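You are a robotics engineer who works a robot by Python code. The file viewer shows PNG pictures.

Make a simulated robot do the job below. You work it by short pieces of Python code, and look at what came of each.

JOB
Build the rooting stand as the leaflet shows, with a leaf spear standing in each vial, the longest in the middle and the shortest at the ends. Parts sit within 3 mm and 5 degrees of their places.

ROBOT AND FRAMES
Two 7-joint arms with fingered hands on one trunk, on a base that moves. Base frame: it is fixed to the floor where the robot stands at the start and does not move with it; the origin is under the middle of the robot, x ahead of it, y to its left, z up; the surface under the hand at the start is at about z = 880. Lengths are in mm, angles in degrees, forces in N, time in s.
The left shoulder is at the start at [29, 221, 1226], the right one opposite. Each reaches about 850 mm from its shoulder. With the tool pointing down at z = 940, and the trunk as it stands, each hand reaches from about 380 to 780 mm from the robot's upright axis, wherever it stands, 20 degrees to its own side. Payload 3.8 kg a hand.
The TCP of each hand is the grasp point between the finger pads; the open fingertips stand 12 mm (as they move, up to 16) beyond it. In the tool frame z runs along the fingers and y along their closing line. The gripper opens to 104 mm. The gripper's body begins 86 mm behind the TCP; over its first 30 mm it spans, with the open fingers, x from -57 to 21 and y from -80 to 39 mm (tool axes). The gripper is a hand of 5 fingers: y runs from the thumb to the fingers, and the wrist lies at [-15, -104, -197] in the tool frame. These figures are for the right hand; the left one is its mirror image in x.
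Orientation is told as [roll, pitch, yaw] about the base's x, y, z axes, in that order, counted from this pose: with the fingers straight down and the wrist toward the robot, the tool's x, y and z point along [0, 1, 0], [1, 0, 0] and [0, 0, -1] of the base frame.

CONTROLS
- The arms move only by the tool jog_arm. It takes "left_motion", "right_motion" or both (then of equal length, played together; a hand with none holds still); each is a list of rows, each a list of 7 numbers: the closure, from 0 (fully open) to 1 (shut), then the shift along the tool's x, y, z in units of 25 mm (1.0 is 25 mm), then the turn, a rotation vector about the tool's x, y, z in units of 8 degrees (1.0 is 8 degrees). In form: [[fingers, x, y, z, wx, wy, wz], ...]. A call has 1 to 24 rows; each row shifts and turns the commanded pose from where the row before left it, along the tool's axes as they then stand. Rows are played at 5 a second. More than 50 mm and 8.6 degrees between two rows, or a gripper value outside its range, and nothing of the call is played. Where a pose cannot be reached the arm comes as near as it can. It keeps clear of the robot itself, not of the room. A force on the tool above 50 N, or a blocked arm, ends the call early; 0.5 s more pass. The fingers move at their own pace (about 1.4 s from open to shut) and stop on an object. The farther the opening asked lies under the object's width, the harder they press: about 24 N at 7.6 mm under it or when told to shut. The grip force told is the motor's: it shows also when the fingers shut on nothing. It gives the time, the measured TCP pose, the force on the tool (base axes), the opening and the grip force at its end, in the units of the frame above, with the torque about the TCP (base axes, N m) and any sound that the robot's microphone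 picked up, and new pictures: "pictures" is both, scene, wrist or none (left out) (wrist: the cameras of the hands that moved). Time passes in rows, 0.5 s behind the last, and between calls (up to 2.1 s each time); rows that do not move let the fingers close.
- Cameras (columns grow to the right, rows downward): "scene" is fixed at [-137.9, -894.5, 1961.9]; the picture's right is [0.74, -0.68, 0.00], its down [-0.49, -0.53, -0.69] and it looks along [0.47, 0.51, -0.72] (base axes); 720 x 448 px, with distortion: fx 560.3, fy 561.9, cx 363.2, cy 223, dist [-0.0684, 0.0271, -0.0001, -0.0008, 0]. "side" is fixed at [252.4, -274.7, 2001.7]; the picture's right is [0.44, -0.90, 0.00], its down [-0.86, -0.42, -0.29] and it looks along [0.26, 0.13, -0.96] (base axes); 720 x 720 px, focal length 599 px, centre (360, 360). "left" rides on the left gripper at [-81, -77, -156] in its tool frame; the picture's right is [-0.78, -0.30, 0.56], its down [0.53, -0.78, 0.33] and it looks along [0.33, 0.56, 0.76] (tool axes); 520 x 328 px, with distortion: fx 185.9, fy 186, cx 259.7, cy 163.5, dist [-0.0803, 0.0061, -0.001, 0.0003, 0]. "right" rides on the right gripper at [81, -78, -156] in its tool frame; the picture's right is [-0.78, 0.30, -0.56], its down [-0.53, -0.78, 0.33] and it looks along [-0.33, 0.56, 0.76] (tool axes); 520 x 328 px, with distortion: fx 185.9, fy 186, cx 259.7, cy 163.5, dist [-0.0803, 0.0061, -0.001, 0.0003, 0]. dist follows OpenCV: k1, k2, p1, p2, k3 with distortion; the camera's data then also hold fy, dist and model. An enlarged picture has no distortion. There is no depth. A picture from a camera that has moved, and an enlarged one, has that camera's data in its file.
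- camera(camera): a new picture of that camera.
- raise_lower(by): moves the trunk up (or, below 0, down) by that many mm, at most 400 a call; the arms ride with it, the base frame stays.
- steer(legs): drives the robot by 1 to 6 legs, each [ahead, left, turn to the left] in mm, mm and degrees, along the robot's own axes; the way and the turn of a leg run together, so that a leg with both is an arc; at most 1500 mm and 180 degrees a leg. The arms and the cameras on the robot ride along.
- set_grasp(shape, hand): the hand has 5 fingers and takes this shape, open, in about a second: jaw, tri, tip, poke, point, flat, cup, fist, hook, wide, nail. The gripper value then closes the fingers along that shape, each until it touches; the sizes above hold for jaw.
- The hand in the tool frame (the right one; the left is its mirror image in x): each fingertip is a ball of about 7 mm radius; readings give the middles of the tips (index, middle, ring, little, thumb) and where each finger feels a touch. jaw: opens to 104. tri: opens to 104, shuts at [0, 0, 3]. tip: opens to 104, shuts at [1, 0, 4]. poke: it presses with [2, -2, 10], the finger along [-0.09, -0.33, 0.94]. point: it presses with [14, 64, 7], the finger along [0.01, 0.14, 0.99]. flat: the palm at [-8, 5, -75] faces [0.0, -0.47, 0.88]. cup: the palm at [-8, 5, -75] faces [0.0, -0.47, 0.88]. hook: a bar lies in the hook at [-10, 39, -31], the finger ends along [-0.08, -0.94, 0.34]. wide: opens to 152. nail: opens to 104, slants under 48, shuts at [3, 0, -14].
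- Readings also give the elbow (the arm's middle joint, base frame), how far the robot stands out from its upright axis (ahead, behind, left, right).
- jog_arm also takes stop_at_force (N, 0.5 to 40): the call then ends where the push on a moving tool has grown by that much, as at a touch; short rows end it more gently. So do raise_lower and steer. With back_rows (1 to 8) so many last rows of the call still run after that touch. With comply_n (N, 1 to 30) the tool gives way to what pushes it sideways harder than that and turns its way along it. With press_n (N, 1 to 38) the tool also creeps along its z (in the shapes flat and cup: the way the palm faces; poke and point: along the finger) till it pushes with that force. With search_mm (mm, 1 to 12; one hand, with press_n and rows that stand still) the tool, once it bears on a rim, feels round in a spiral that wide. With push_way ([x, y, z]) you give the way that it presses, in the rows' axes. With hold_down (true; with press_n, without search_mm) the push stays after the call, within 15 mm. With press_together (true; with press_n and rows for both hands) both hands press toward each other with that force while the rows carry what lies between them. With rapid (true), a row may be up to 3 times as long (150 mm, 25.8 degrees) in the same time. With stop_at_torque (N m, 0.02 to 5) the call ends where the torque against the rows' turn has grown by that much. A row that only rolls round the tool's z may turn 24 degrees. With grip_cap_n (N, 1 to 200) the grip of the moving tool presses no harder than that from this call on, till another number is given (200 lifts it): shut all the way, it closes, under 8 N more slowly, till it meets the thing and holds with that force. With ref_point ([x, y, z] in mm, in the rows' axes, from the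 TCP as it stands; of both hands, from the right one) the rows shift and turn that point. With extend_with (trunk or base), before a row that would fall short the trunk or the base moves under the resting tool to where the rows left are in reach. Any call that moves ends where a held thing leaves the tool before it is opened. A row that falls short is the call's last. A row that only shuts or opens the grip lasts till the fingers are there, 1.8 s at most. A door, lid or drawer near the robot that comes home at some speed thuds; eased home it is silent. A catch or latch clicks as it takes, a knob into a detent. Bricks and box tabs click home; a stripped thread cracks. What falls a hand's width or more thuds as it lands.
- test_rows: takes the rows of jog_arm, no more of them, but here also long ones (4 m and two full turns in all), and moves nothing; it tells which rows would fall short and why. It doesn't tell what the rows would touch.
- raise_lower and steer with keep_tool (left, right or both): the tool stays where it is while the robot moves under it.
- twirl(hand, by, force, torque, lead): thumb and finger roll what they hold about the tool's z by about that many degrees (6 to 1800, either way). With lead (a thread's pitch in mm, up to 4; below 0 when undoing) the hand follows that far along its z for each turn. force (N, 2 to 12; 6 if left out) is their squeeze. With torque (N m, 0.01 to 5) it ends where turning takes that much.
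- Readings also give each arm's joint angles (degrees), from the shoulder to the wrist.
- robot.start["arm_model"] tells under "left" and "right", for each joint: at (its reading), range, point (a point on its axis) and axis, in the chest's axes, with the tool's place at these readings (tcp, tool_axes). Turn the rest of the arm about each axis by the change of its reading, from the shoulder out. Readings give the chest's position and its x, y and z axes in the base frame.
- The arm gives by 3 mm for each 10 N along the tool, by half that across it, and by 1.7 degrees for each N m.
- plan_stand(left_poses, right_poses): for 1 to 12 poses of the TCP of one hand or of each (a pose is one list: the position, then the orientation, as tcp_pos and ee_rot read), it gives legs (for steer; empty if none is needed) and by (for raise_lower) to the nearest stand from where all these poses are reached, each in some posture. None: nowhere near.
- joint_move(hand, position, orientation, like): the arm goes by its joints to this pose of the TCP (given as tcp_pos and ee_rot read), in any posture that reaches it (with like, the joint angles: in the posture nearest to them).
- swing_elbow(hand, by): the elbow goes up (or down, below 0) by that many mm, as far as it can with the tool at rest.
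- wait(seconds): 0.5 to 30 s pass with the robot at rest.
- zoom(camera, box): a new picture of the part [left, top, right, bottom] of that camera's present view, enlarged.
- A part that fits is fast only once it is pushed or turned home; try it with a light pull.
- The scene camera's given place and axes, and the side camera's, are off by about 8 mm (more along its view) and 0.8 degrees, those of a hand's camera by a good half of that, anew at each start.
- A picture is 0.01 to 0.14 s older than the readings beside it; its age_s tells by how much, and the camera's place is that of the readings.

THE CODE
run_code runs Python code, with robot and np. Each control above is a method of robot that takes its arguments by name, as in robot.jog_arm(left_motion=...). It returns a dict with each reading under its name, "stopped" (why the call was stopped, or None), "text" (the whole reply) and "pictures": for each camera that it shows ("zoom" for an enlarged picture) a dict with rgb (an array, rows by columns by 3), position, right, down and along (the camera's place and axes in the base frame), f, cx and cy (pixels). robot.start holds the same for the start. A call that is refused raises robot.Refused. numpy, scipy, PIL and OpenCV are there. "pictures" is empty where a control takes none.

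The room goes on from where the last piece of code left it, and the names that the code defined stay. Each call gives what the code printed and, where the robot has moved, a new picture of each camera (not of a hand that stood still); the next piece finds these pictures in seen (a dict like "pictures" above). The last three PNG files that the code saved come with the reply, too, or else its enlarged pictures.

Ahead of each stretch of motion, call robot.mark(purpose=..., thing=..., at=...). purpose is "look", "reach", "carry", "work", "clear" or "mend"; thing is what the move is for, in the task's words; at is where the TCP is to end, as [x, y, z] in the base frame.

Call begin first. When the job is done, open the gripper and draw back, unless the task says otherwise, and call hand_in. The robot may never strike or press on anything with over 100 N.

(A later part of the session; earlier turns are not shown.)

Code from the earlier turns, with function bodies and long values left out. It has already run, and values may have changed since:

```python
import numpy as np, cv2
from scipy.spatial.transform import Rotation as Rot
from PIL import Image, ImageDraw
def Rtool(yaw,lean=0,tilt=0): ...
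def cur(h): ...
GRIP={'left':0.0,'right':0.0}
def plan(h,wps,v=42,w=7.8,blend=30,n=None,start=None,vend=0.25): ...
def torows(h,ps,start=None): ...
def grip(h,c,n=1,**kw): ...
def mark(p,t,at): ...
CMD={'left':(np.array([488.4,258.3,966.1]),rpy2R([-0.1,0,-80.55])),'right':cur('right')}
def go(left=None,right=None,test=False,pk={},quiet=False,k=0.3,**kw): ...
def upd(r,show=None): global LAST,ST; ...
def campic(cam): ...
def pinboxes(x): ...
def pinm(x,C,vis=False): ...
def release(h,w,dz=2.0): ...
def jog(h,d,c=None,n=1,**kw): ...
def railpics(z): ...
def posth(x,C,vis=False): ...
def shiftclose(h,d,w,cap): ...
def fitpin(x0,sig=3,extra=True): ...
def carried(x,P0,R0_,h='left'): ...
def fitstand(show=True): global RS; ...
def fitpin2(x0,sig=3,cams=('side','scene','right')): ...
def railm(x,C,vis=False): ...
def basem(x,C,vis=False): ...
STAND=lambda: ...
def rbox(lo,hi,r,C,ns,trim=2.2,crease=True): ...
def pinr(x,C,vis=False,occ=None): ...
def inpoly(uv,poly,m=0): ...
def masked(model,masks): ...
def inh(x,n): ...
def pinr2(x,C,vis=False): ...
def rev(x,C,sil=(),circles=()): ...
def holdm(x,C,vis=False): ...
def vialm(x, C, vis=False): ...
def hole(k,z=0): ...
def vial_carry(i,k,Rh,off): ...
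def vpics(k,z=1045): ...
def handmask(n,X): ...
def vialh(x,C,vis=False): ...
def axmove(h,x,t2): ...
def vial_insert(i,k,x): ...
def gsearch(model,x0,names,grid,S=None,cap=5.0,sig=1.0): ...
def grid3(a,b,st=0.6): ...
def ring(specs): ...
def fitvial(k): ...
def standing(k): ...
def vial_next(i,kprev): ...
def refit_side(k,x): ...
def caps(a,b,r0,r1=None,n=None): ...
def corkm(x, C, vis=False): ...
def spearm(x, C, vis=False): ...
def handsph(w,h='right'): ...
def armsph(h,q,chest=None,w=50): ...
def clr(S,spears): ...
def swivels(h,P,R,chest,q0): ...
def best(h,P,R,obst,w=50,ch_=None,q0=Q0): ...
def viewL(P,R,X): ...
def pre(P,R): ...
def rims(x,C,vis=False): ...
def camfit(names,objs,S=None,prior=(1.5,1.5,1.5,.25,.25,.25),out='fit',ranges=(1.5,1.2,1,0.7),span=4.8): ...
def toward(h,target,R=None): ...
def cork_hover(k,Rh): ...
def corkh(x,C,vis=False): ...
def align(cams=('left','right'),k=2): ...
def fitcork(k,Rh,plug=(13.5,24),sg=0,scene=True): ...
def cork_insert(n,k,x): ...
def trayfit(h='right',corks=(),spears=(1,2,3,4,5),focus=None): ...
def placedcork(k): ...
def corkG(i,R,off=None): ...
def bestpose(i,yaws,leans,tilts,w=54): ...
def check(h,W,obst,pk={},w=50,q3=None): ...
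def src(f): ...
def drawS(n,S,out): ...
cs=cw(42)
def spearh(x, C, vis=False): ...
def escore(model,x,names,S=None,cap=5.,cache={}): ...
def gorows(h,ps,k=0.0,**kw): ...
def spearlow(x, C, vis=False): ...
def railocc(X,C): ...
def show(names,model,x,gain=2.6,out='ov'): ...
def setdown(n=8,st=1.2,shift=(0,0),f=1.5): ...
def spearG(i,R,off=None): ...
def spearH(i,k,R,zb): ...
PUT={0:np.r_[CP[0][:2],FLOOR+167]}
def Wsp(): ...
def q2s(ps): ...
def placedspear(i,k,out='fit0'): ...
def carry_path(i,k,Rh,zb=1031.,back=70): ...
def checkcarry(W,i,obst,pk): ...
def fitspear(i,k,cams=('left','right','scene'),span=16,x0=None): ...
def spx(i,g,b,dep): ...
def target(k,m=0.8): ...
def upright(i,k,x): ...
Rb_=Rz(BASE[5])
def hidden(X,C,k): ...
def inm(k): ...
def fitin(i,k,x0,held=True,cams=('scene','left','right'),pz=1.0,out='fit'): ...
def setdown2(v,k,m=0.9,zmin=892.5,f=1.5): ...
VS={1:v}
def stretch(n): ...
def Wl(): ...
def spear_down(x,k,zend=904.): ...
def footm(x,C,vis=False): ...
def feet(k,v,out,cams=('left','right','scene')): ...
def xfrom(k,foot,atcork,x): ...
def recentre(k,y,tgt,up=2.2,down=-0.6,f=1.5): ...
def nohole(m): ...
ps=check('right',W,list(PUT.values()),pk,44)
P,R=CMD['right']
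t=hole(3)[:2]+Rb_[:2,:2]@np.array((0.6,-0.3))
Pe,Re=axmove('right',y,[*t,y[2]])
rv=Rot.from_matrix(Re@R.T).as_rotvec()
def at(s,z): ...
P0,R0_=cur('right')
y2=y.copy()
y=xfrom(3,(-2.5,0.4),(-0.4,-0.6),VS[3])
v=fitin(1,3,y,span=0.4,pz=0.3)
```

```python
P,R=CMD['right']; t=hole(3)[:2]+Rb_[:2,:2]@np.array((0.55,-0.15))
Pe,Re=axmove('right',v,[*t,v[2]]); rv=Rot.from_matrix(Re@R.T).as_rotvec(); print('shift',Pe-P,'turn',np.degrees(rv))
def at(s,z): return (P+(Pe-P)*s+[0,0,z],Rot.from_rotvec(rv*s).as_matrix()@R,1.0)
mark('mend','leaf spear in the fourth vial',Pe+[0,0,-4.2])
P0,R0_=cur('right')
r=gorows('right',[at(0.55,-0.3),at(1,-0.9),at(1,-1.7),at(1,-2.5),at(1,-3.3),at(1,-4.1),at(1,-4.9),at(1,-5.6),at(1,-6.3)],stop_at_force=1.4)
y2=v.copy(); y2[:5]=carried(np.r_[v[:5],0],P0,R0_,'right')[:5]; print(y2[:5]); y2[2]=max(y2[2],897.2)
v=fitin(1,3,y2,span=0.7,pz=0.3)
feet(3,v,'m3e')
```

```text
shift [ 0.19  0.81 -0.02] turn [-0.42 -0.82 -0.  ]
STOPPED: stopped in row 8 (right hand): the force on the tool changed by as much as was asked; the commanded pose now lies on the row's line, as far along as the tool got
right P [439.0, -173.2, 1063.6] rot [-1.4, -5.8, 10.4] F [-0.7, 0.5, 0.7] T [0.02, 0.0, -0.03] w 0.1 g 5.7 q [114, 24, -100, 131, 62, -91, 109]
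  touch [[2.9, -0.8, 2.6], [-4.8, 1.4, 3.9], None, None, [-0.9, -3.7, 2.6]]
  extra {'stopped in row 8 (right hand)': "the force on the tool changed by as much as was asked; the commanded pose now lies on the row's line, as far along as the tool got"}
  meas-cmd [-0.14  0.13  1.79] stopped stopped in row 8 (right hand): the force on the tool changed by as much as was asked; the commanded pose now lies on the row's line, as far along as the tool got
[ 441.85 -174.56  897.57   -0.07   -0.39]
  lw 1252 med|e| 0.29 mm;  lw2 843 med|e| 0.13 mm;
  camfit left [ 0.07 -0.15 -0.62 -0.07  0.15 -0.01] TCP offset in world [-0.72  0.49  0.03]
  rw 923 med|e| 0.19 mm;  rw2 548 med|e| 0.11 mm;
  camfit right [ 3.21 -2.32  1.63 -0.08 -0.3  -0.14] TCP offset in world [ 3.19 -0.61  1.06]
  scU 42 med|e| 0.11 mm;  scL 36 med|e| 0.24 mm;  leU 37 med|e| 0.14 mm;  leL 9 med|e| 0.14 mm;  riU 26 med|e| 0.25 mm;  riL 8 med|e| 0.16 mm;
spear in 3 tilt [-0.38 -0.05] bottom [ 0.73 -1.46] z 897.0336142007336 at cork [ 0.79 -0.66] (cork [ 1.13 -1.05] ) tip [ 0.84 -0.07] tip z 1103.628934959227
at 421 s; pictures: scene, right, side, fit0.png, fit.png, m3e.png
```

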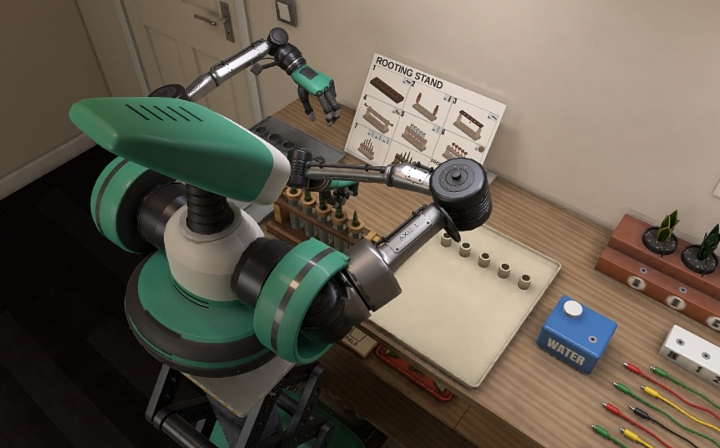

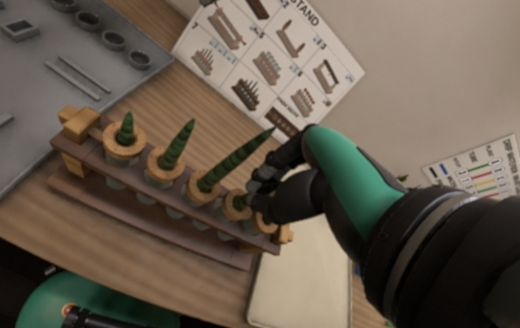

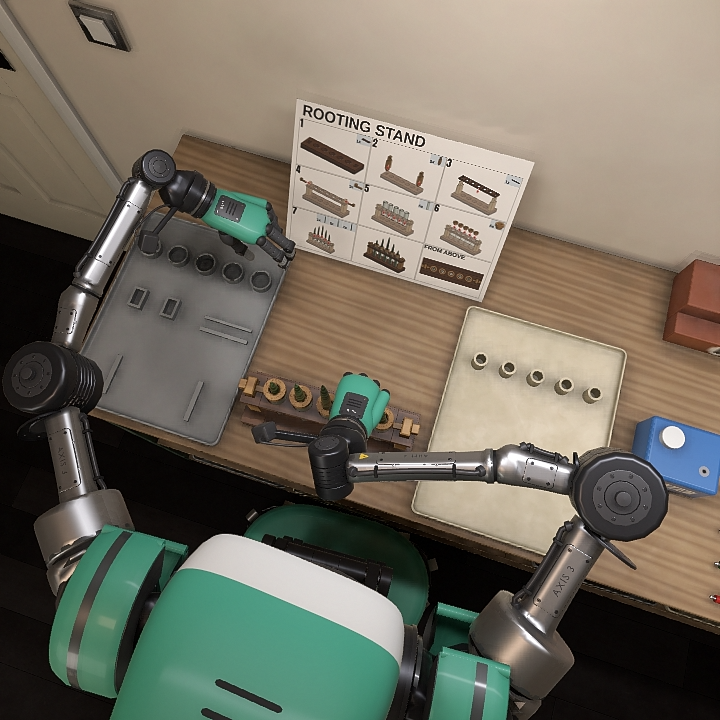

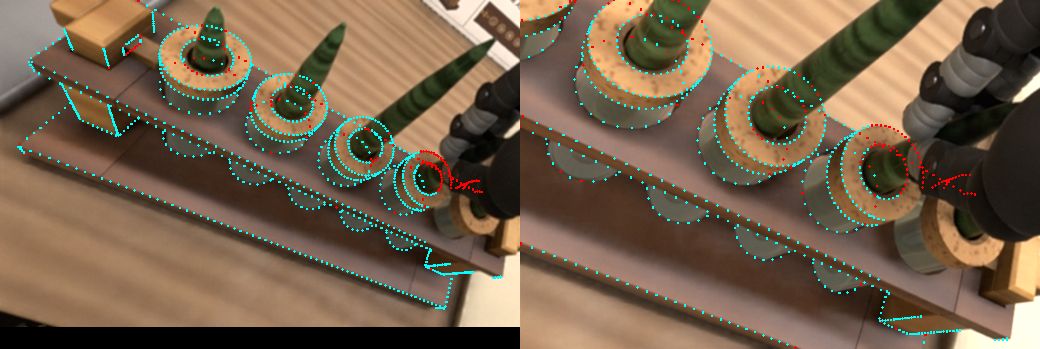

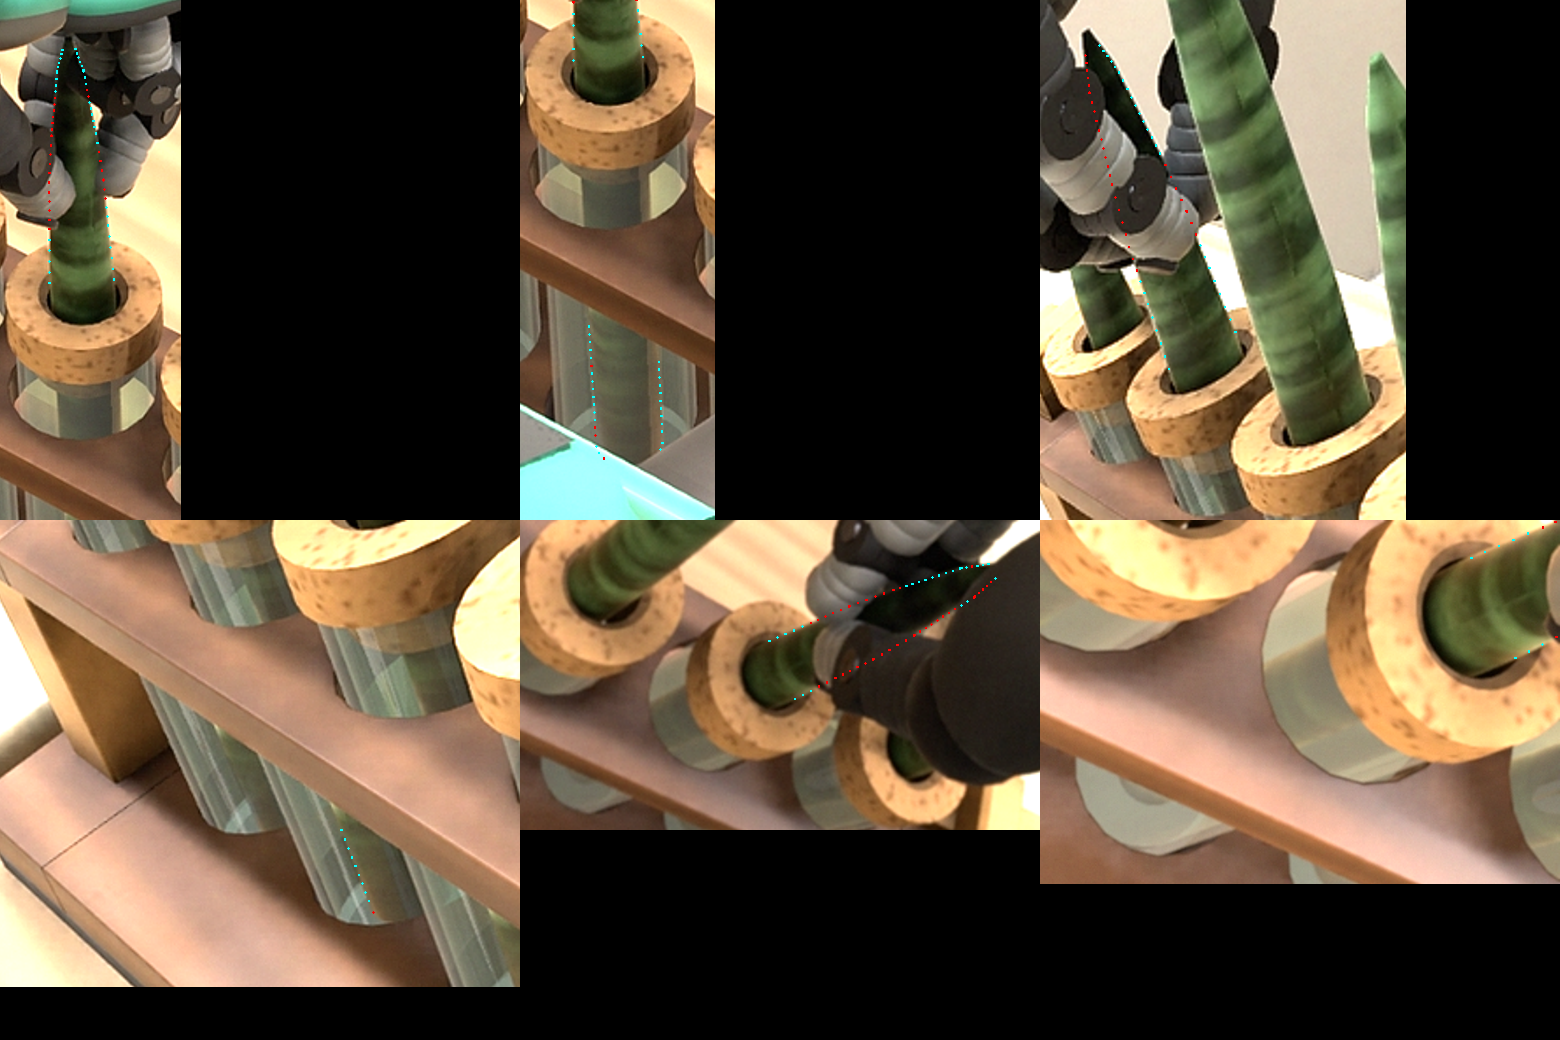

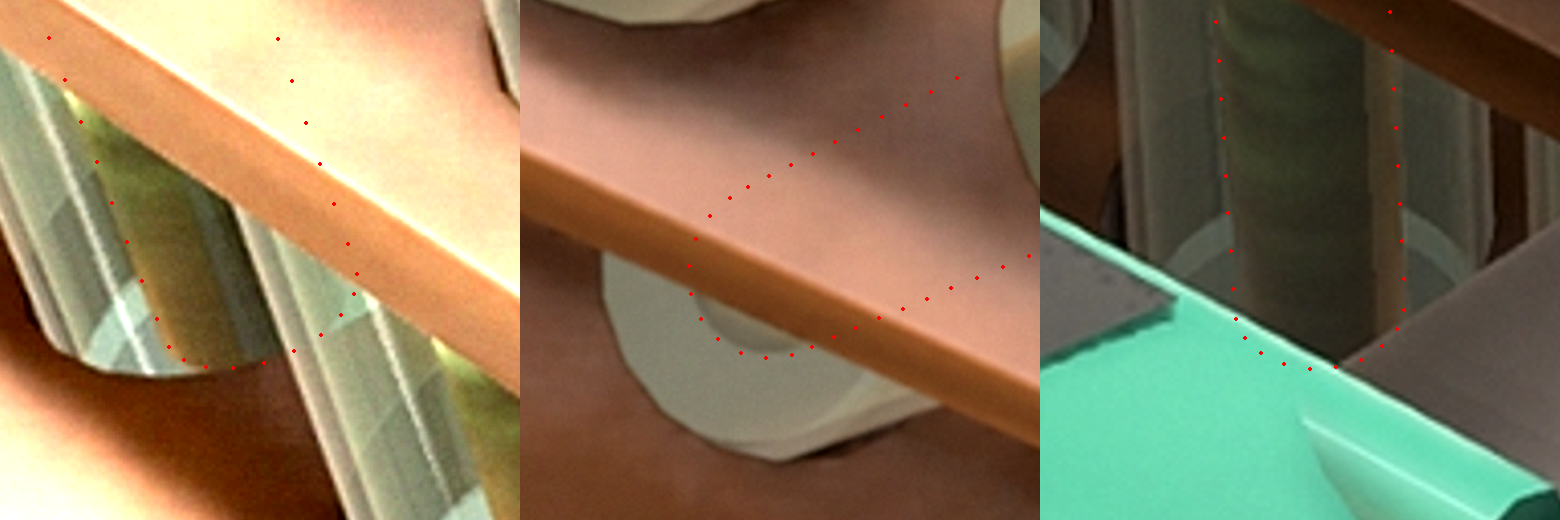

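```python
mark('clear','leaf spear in the fourth vial',cur('right')[0])
grip('right',cs)
v2=fitin(1,3,v.copy(),span=0.6,pz=0.3)
feet(3,v2,'m3f')
```

```text
right P [439.0, -173.2, 1063.1] rot [-1.5, -5.7, 10.3] F [0.11, 0.17, 0.49] T [0.01, -0.02, 0.01] w 41.5 g 0.1 q [114, 24, -100, 131, 62, -91, 109]
  lw 1246 med|e| 0.29 mm;  lw2 812 med|e| 0.12 mm;
  camfit left [ 0.05 -0.38 -0.68 -0.07  0.13  0.03] TCP offset in world [-0.76  0.39  0.21]
  rw 923 med|e| 0.19 mm;  rw2 554 med|e| 0.11 mm;
  camfit right [ 3.24 -2.14  1.46 -0.04 -0.28 -0.09] TCP offset in world [ 3.1  -0.66  1.2 ]
  scU 65 med|e| 0.09 mm;  scL 37 med|e| 0.19 mm;  leU 72 med|e| 0.14 mm;  leL 10 med|e| 0.09 mm;  riU 71 med|e| 0.13 mm;  riL 8 med|e| 0.23 mm;
spear in 3 tilt [-0.32  0.11] bottom [ 0.83 -1.95] z 897.3753187727602 at cork [ 1.19 -1.34] (cork [ 1.13 -1.05] ) tip [ 1.45 -0.89] tip z 1103.9716812723675
at 423 s; pictures: scene, right, side, fit0.png, fit.png, m3f.png
```

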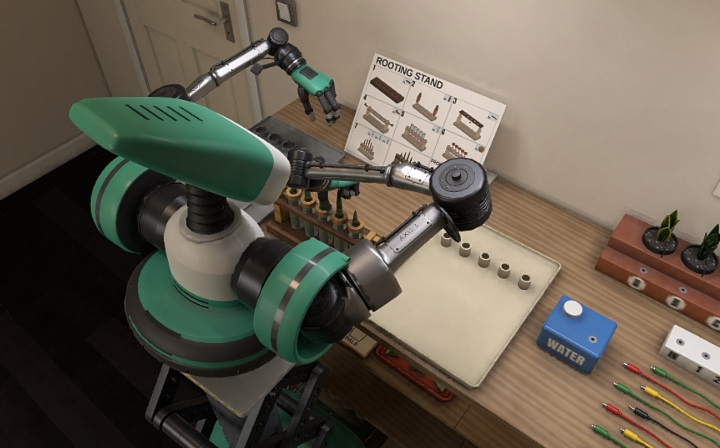

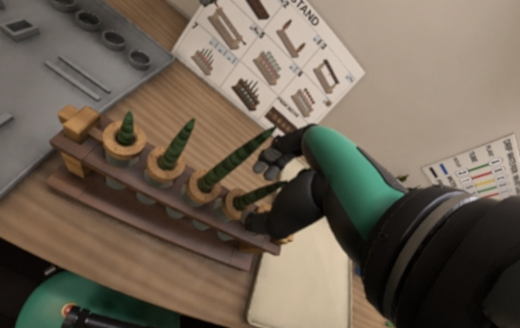

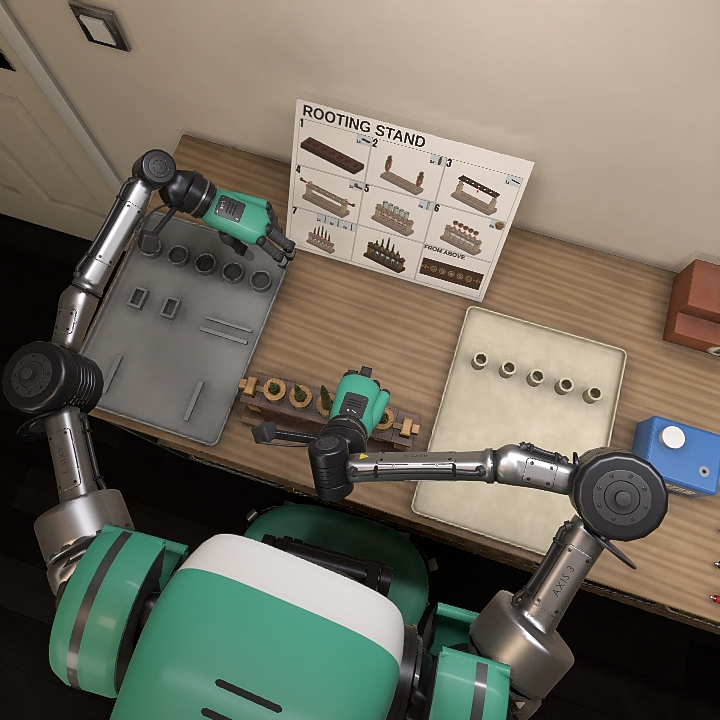

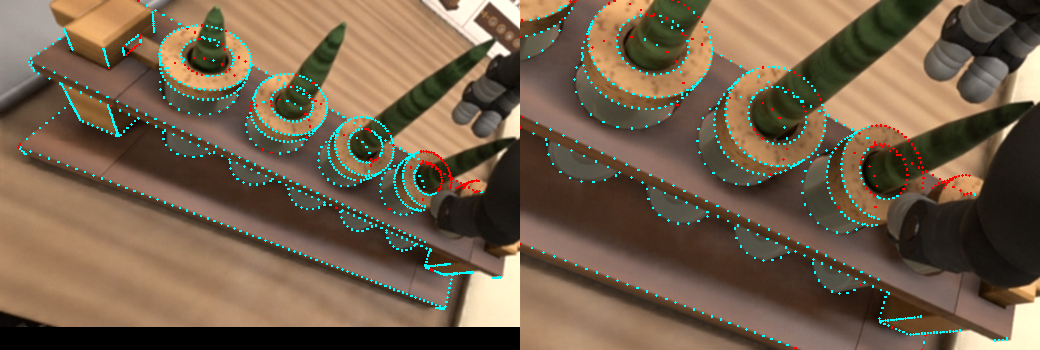

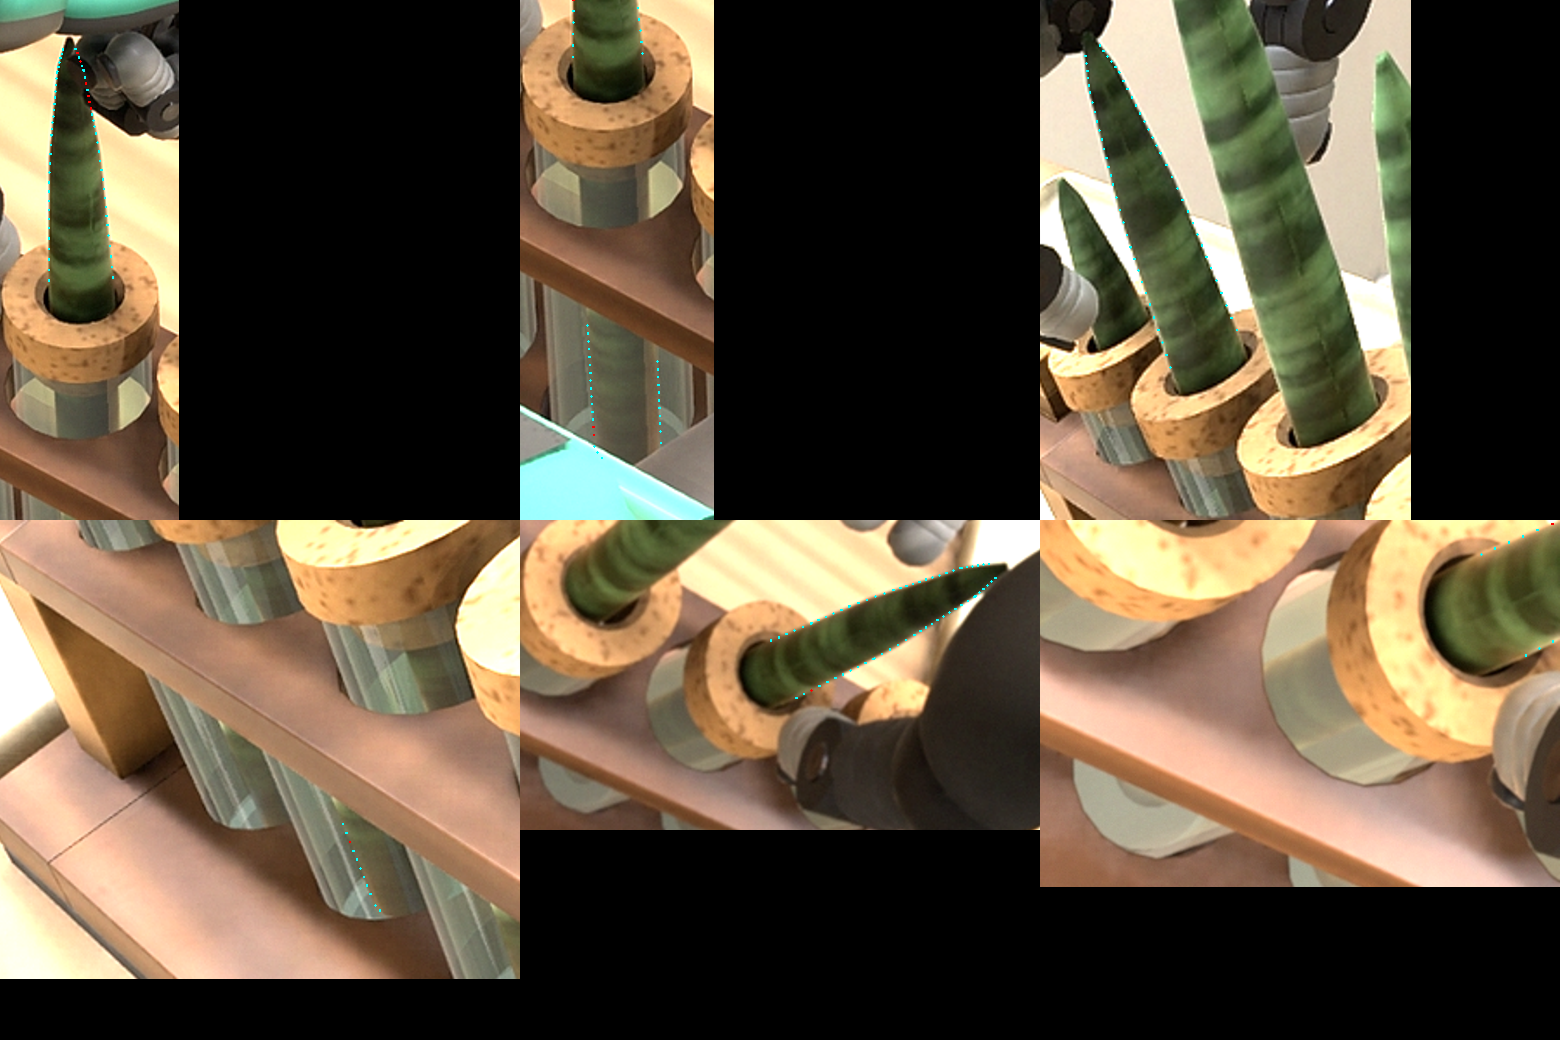

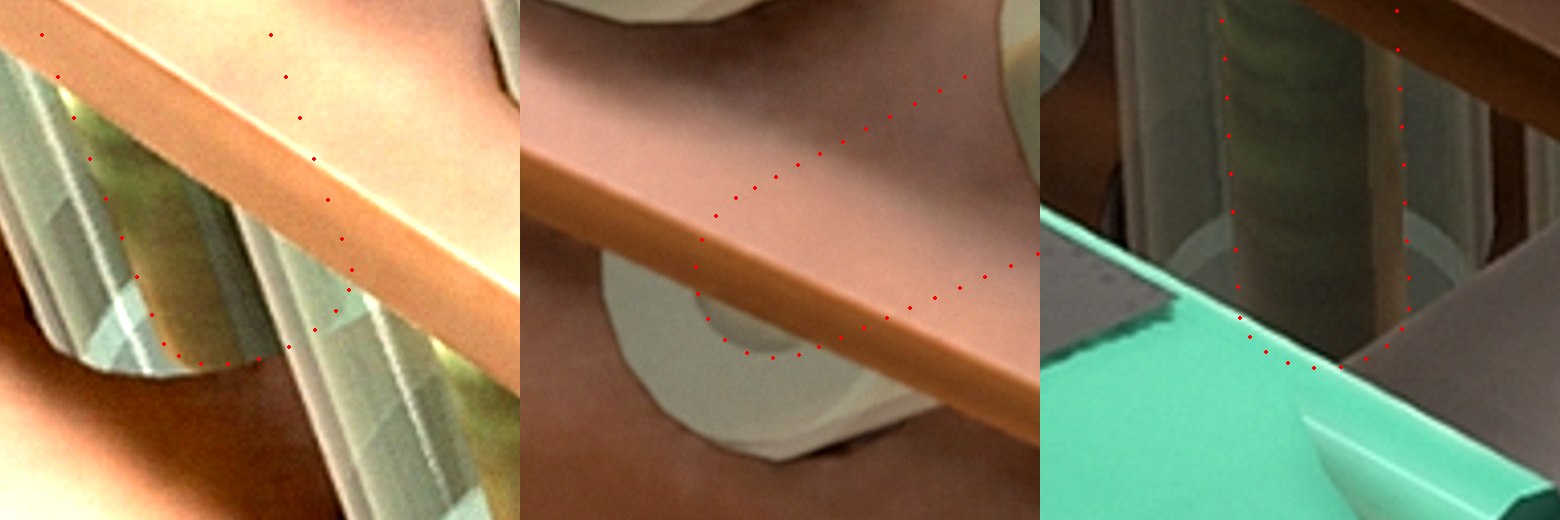

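```python
VS[3]=v2.copy()
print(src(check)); print(PUT); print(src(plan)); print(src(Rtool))
P,R=CMD['right']; print(P,R)
```

```text
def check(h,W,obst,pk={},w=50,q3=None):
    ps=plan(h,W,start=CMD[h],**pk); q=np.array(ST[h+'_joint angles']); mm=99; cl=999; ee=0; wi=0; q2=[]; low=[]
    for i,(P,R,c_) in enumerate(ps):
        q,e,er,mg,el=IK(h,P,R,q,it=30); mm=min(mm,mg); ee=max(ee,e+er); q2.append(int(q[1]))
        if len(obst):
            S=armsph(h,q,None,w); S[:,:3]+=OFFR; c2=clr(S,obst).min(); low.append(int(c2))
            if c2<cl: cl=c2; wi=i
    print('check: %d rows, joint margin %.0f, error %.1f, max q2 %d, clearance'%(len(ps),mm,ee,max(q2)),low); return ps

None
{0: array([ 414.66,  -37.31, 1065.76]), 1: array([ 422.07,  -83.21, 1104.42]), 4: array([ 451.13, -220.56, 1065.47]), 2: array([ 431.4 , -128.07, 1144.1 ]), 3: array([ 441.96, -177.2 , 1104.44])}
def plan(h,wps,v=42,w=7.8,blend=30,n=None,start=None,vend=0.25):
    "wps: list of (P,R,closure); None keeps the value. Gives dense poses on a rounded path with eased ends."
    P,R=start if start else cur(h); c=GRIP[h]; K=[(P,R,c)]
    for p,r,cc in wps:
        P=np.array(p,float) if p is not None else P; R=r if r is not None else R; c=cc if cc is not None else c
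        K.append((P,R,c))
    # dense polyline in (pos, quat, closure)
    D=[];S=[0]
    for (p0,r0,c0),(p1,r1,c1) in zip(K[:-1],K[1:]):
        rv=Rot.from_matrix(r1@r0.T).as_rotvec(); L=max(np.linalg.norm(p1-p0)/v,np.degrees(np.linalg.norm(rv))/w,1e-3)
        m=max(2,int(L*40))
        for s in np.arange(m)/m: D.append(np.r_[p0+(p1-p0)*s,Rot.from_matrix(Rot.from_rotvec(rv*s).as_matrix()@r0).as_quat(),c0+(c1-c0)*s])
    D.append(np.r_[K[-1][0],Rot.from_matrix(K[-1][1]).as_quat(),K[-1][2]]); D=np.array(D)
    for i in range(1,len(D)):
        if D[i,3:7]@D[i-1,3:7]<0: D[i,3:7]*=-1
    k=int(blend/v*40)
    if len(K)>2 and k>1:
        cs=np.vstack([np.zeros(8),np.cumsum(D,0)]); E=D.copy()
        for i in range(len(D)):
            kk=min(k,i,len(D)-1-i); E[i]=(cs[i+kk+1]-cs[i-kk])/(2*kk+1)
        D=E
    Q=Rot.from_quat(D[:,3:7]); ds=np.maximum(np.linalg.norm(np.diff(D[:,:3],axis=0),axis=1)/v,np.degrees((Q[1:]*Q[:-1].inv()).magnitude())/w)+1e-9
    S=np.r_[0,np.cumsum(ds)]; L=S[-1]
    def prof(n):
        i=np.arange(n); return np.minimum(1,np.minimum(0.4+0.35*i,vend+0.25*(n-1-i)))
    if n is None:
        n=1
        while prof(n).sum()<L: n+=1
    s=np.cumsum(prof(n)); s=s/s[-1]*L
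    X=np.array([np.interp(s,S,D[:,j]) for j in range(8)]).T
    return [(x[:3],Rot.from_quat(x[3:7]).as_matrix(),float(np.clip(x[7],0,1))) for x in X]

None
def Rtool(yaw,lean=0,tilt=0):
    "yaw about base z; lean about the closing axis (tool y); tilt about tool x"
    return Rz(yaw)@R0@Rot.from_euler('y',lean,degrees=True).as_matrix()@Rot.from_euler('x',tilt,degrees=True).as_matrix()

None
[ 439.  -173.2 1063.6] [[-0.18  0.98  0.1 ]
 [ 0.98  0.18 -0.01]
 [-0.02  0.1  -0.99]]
at 423 s; pictures: none, as the robot has not moved
```

```python
PUT[3]=np.array([442.4,-175.9,1104.0])
def spob(ids): 
    o=[]
    for j in ids:
        p=PUT[j]
        for z in np.arange(1022,p[2],5): o.append([p[0],p[1],z,min(7.5,1.5+(p[2]-z)*0.14)])
    return np.array(o)
P,R=CMD['right']
E=np.array([590,-385,1185.])
W=[(P+[0,0,50],R,cs),(P+[6,-6,95],R,cs),(P+[45,-60,118],Rtool(13,0,-3),0.4),(E,Rtool(22),0.0)]
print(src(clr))
ps=check('right',W,spob([0,1,2,4]),pk=dict(v=36,blend=25),w=42)
ps=check('right',W,spob([3]),pk=dict(v=36,blend=25),w=42)
for p in ps: print(p[0],round(p[2],2))
go(right=W,pk=dict(v=36,blend=25),test=True)
```

```text
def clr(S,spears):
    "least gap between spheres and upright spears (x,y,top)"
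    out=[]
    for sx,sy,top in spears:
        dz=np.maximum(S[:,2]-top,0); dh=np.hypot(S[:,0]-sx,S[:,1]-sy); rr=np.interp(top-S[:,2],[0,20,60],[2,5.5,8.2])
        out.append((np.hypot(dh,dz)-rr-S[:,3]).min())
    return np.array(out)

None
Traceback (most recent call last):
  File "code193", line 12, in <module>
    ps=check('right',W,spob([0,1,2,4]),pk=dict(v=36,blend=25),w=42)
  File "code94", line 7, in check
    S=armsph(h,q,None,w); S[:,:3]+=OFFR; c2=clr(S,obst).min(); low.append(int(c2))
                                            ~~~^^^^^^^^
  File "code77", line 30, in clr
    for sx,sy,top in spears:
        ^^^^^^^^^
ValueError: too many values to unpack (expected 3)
at 423 s; pictures: none, as the robot has not moved
```

```python
ps=check('right',W,[PUT[j] for j in (0,1,2,4)],pk=dict(v=36,blend=25),w=42)
ps=check('right',W,[PUT[3]],pk=dict(v=36,blend=25),w=42)
for p in ps: print(p[0],round(p[2],2))
go(right=W,pk=dict(v=36,blend=25),test=True)
```

```text
check: 12 rows, joint margin 13, error 0.0, max q2 68, clearance [26, 34, 43, 64, 97, 113, 131, 155, 184, 207, 222, 230]
check: 12 rows, joint margin 13, error 0.0, max q2 68, clearance [13, 16, 31, 55, 79, 107, 136, 168, 202, 228, 245, 254]
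[ 439.   -173.2  1077.96] 0.6
[ 439.35 -173.55 1104.87] 0.6
[ 442.81 -177.11 1140.36] 0.59
[ 457.13 -196.   1165.67] 0.54
[ 477.05 -223.62 1177.02] 0.44
[ 497.53 -252.57 1182.03] 0.35
[ 518.08 -282.   1182.69] 0.27
[ 538.63 -311.43 1183.35] 0.19
[ 559.18 -340.86 1184.01] 0.12
[ 574.59 -362.93 1184.51] 0.06
[ 584.86 -377.64 1184.84] 0.02
[ 590. -385. 1185.] 0.0
right 12 rows: every row is in reach
at 423 s; pictures: scene, side
```

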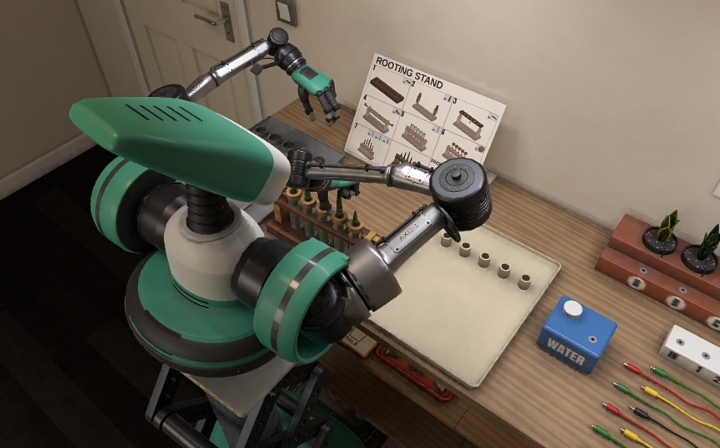

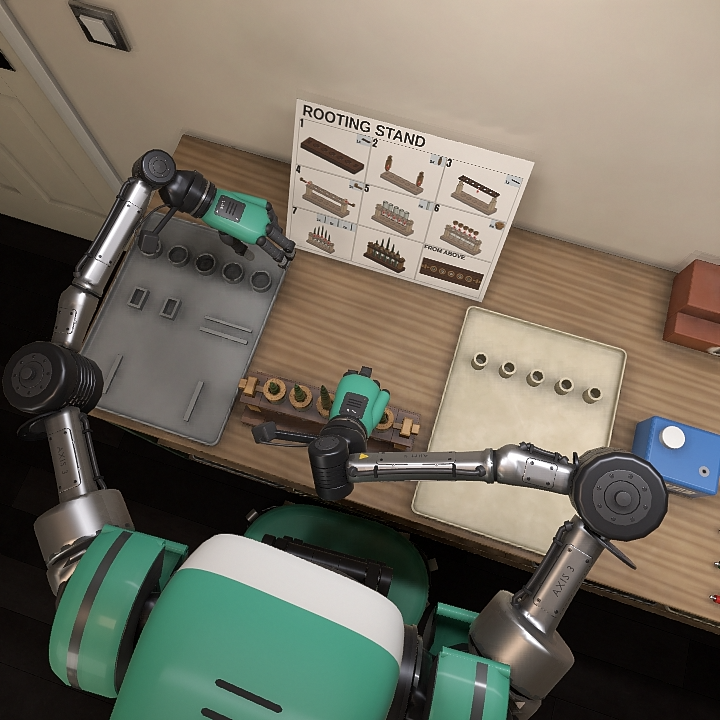

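```python
mark('clear','leaf spear in the fourth vial',E)
ps=plan('right',W,start=CMD['right'],v=36,blend=25); rows=torows('right',ps,CMD['right']); n=len(rows)
lrows=[[float(GRIP['left']*(1-(j+1)/n)),0,0,0,0,0,0] for j in range(n)]
r=robot.jog_arm(right_motion=rows,left_motion=lrows)
GRIP['right']=0.0; GRIP['left']=0.0; CMD['right']=ps[-1][:2]; upd(r,['left','right']); print(r.get('stopped'))
```

```text
left P [593.5, 66.5, 1090.1] rot [-0.1, -15.1, -80.0] F [-0.2, 0.0, 0.1] T [-0.01, 0.02, 0.05] w 102.5 g 0.0 q [90, 42, -77, 54, 133, -87, -79]
right P [589.6, -387.0, 1183.9] rot [0.0, 0.1, 21.9] F [0.4, -0.6, 0.5] T [-0.01, 0.01, -0.01] w 96.6 g 0.1 q [115, 69, -87, 117, 84, -78, 39]
None
at 426 s; pictures: scene, right, left, side
```

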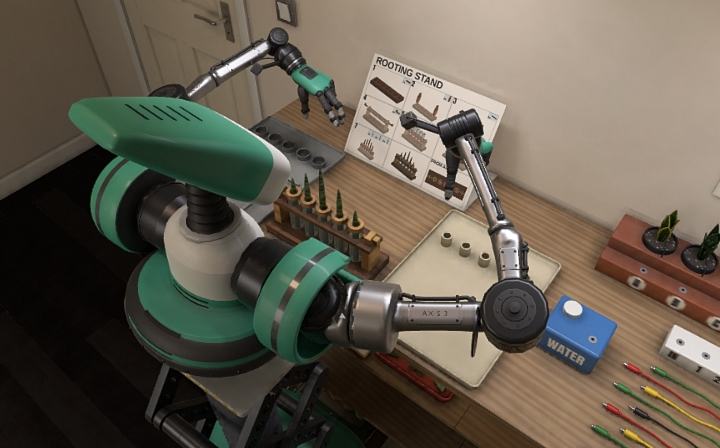

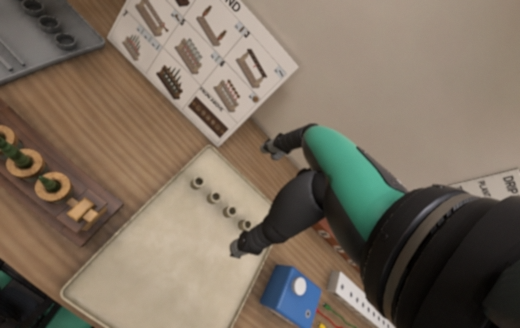

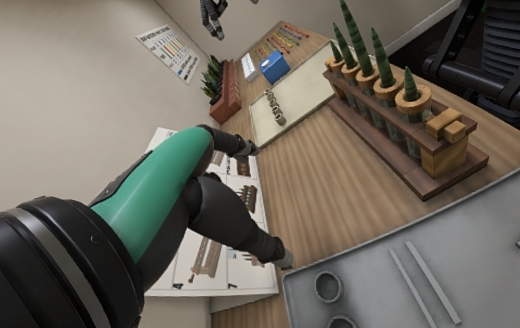

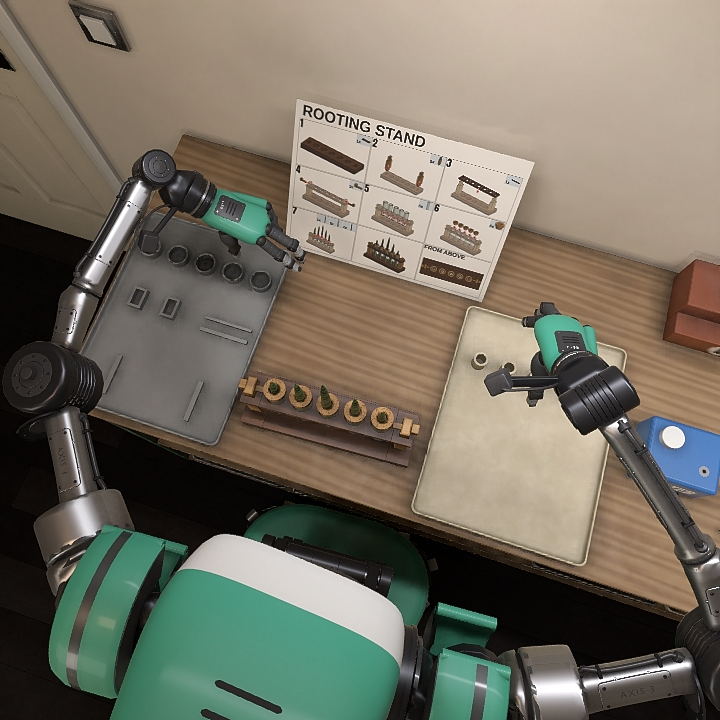

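```python
IDX={0:3,1:5,2:2,3:1,4:4}
FIN={}
for j in range(5):
    FIN[j]=fitin(IDX[j],j,VS[j].copy(),held=False,cams=('scene','side','left'),pz=0.3,span=0.6)
a=robot.zoom(camera='scene',box=[255,160,405,290])['pictures']['zoom']['rgb']
b=robot.zoom(camera='side',box=[230,330,430,490])['pictures']['zoom']['rgb']
c_=robot.zoom(camera='side',box=[280,90,545,310])['pictures']['zoom']['rgb']
d_=robot.zoom(camera='left',box=[300,0,510,210])['pictures']['zoom']['rgb']
def rs(a,h): 
    im=Image.fromarray(a.astype(np.uint8)); return im.resize((int(im.width*h/im.height),h),Image.BICUBIC)
def row(ims,name):
    o=Image.new('RGB',(sum(i_.width for i_ in ims),ims[0].height)); x_=0
    for i_ in ims: o.paste(i_,(x_,0)); x_+=i_.width
    o.save(name)
row([rs(a,640),rs(d_,640)],'fin1.png'); row([rs(b,800)],'fin2.png'); row([rs(c_,900)],'fin3.png')
```

```text
lw 1256 med|e| 0.29 mm;  lw2 843 med|e| 0.12 mm;
  camfit left [-0.09 -0.29 -0.78 -0.07  0.13  0.04] TCP offset in world [-0.66  0.52  0.32]
  scU 55 med|e| 0.20 mm;  scL 48 med|e| 0.10 mm;  siU 46 med|e| 0.18 mm;  leU 48 med|e| 0.08 mm;  leL 13 med|e| 0.09 mm;
spear in 0 tilt [-0.36  0.17] bottom [ 1.98 -0.61] z 898.7569936096713 at cork [2.47 0.04] (cork [ 1.63 -0.08] ) tip [2.67 0.32] tip z 1065.752987668405
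  lw 1240 med|e| 0.29 mm;  lw2 835 med|e| 0.12 mm;
  camfit left [-0.07 -0.21 -0.74 -0.07  0.14  0.02] TCP offset in world [-0.66  0.53  0.22]
  scU 72 med|e| 0.20 mm;  scL 40 med|e| 0.19 mm;  siU 71 med|e| 0.15 mm;  leU 72 med|e| 0.15 mm;  leL 12 med|e| 0.07 mm;
spear in 1 tilt [-0.27  0.08] bottom [ 0.14 -0.29] z 897.7017307922999 at cork [0.41 0.23] (cork [1.52 0.9 ] ) tip [0.61 0.61] tip z 1104.2992472633612
  lw 1243 med|e| 0.29 mm;  lw2 831 med|e| 0.12 mm;
  camfit left [-0.04 -0.16 -0.75 -0.06  0.14  0.01] TCP offset in world [-0.67  0.56  0.2 ]
  scU 96 med|e| 0.10 mm;  scL 44 med|e| 0.18 mm;  siU 92 med|e| 0.07 mm;  leU 96 med|e| 0.15 mm;  leL 7 med|e| 0.05 mm;
spear in 2 tilt [ 0.04 -0.03] bottom [0.74 1.59] z 897.1661733669872 at cork [0.66 1.53] (cork [ 0.45 -0.18] ) tip [0.58 1.46] tip z 1144.4660882642202
  lw 1254 med|e| 0.29 mm;  lw2 840 med|e| 0.13 mm;
  camfit left [-0.02 -0.19 -0.75 -0.07  0.14  0.01] TCP offset in world [-0.68  0.55  0.2 ]
  scU 72 med|e| 0.01 mm;  scL 38 med|e| 0.18 mm;  siU 72 med|e| 0.08 mm;  leU 72 med|e| 0.07 mm;  leL 9 med|e| 0.08 mm;
spear in 3 tilt [-0.09  0.02] bottom [ 1.24 -1.33] z 897.8056489142941 at cork [ 1.32 -1.15] (cork [ 1.13 -1.05] ) tip [ 1.38 -1.02] tip z 1104.405373669083
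  lw 1239 med|e| 0.29 mm;  lw2 841 med|e| 0.12 mm;
  camfit left [-0.08 -0.21 -0.78 -0.07  0.14  0.02] TCP offset in world [-0.66  0.56  0.26]
  scU 57 med|e| 0.10 mm;  scL 50 med|e| 0.10 mm;  siU 48 med|e| 0.16 mm;  leU 48 med|e| 0.05 mm;  leL 9 med|e| 0.26 mm;
spear in 4 tilt [-0.52  0.35] bottom [-0.17 -0.86] z 898.5085952637078 at cork [0.75 0.05] (cork [ 1.29 -0.73] ) tip [1.13 0.43] tip z 1065.4985467343354
at 426 s; pictures: fit.png, fin2.png, fin3.png
```

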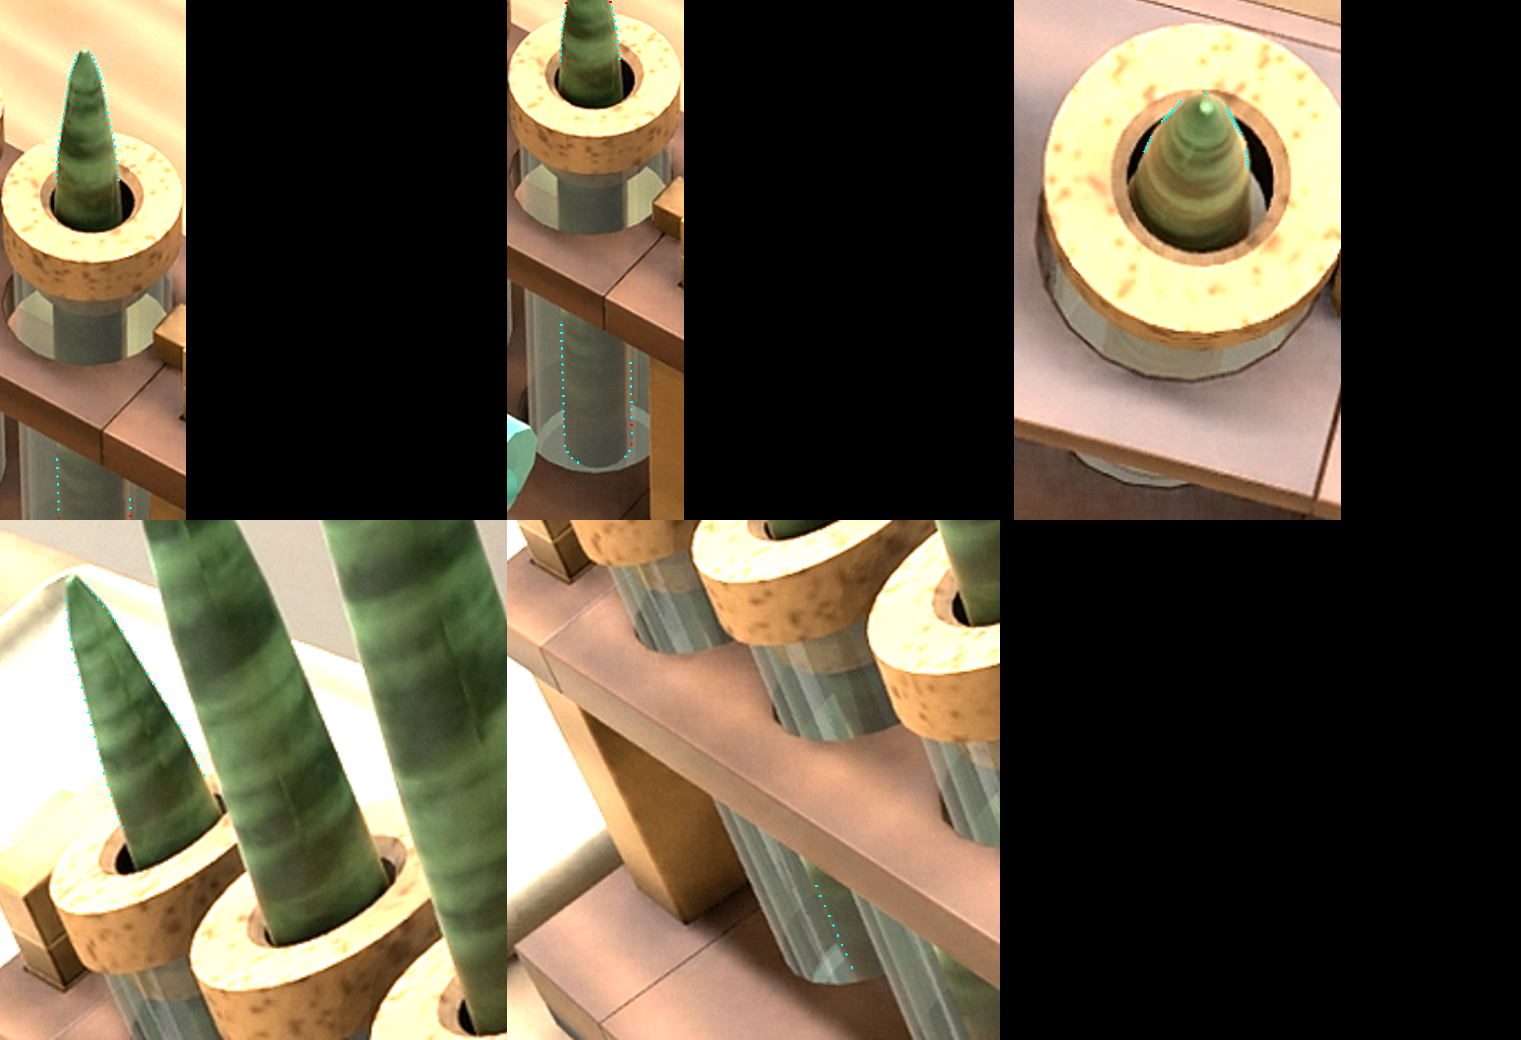

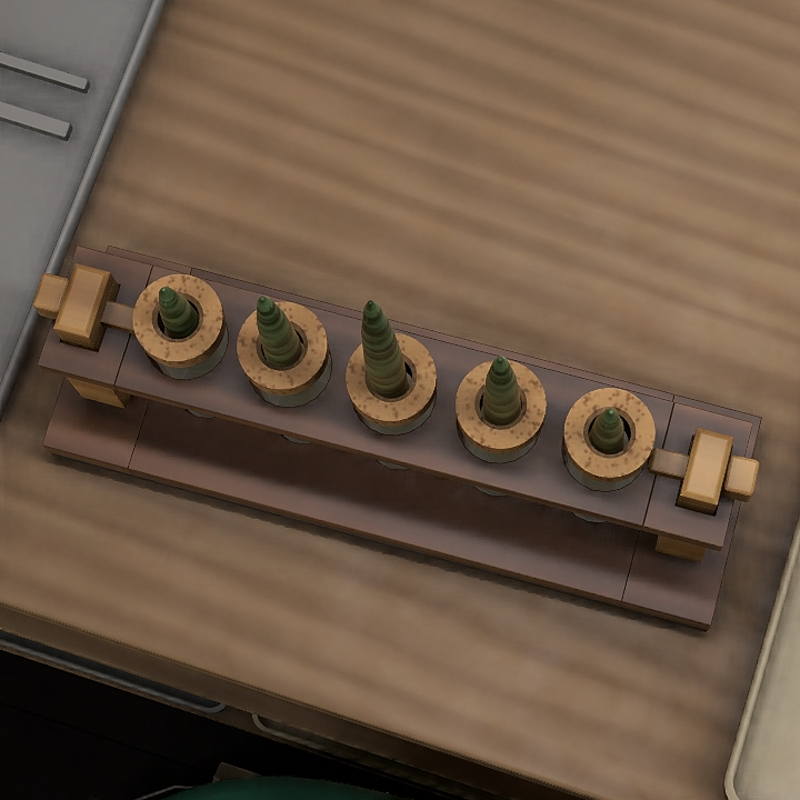

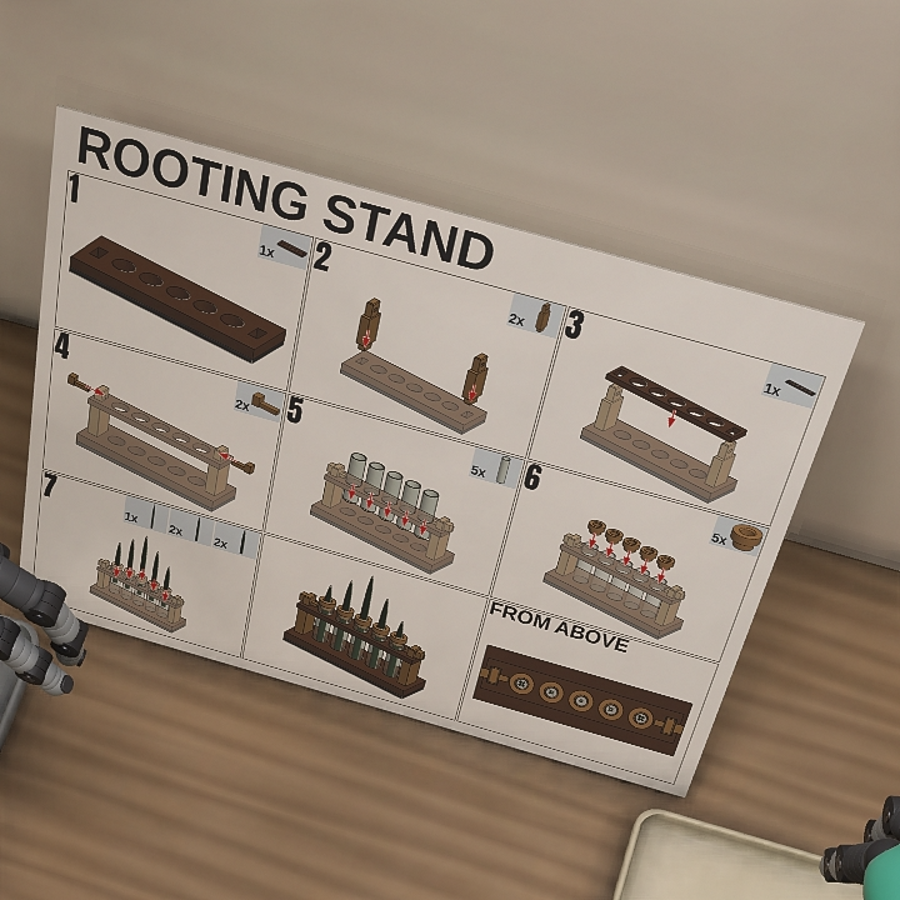

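Request:
hand_in()

```text
Handed in.
```

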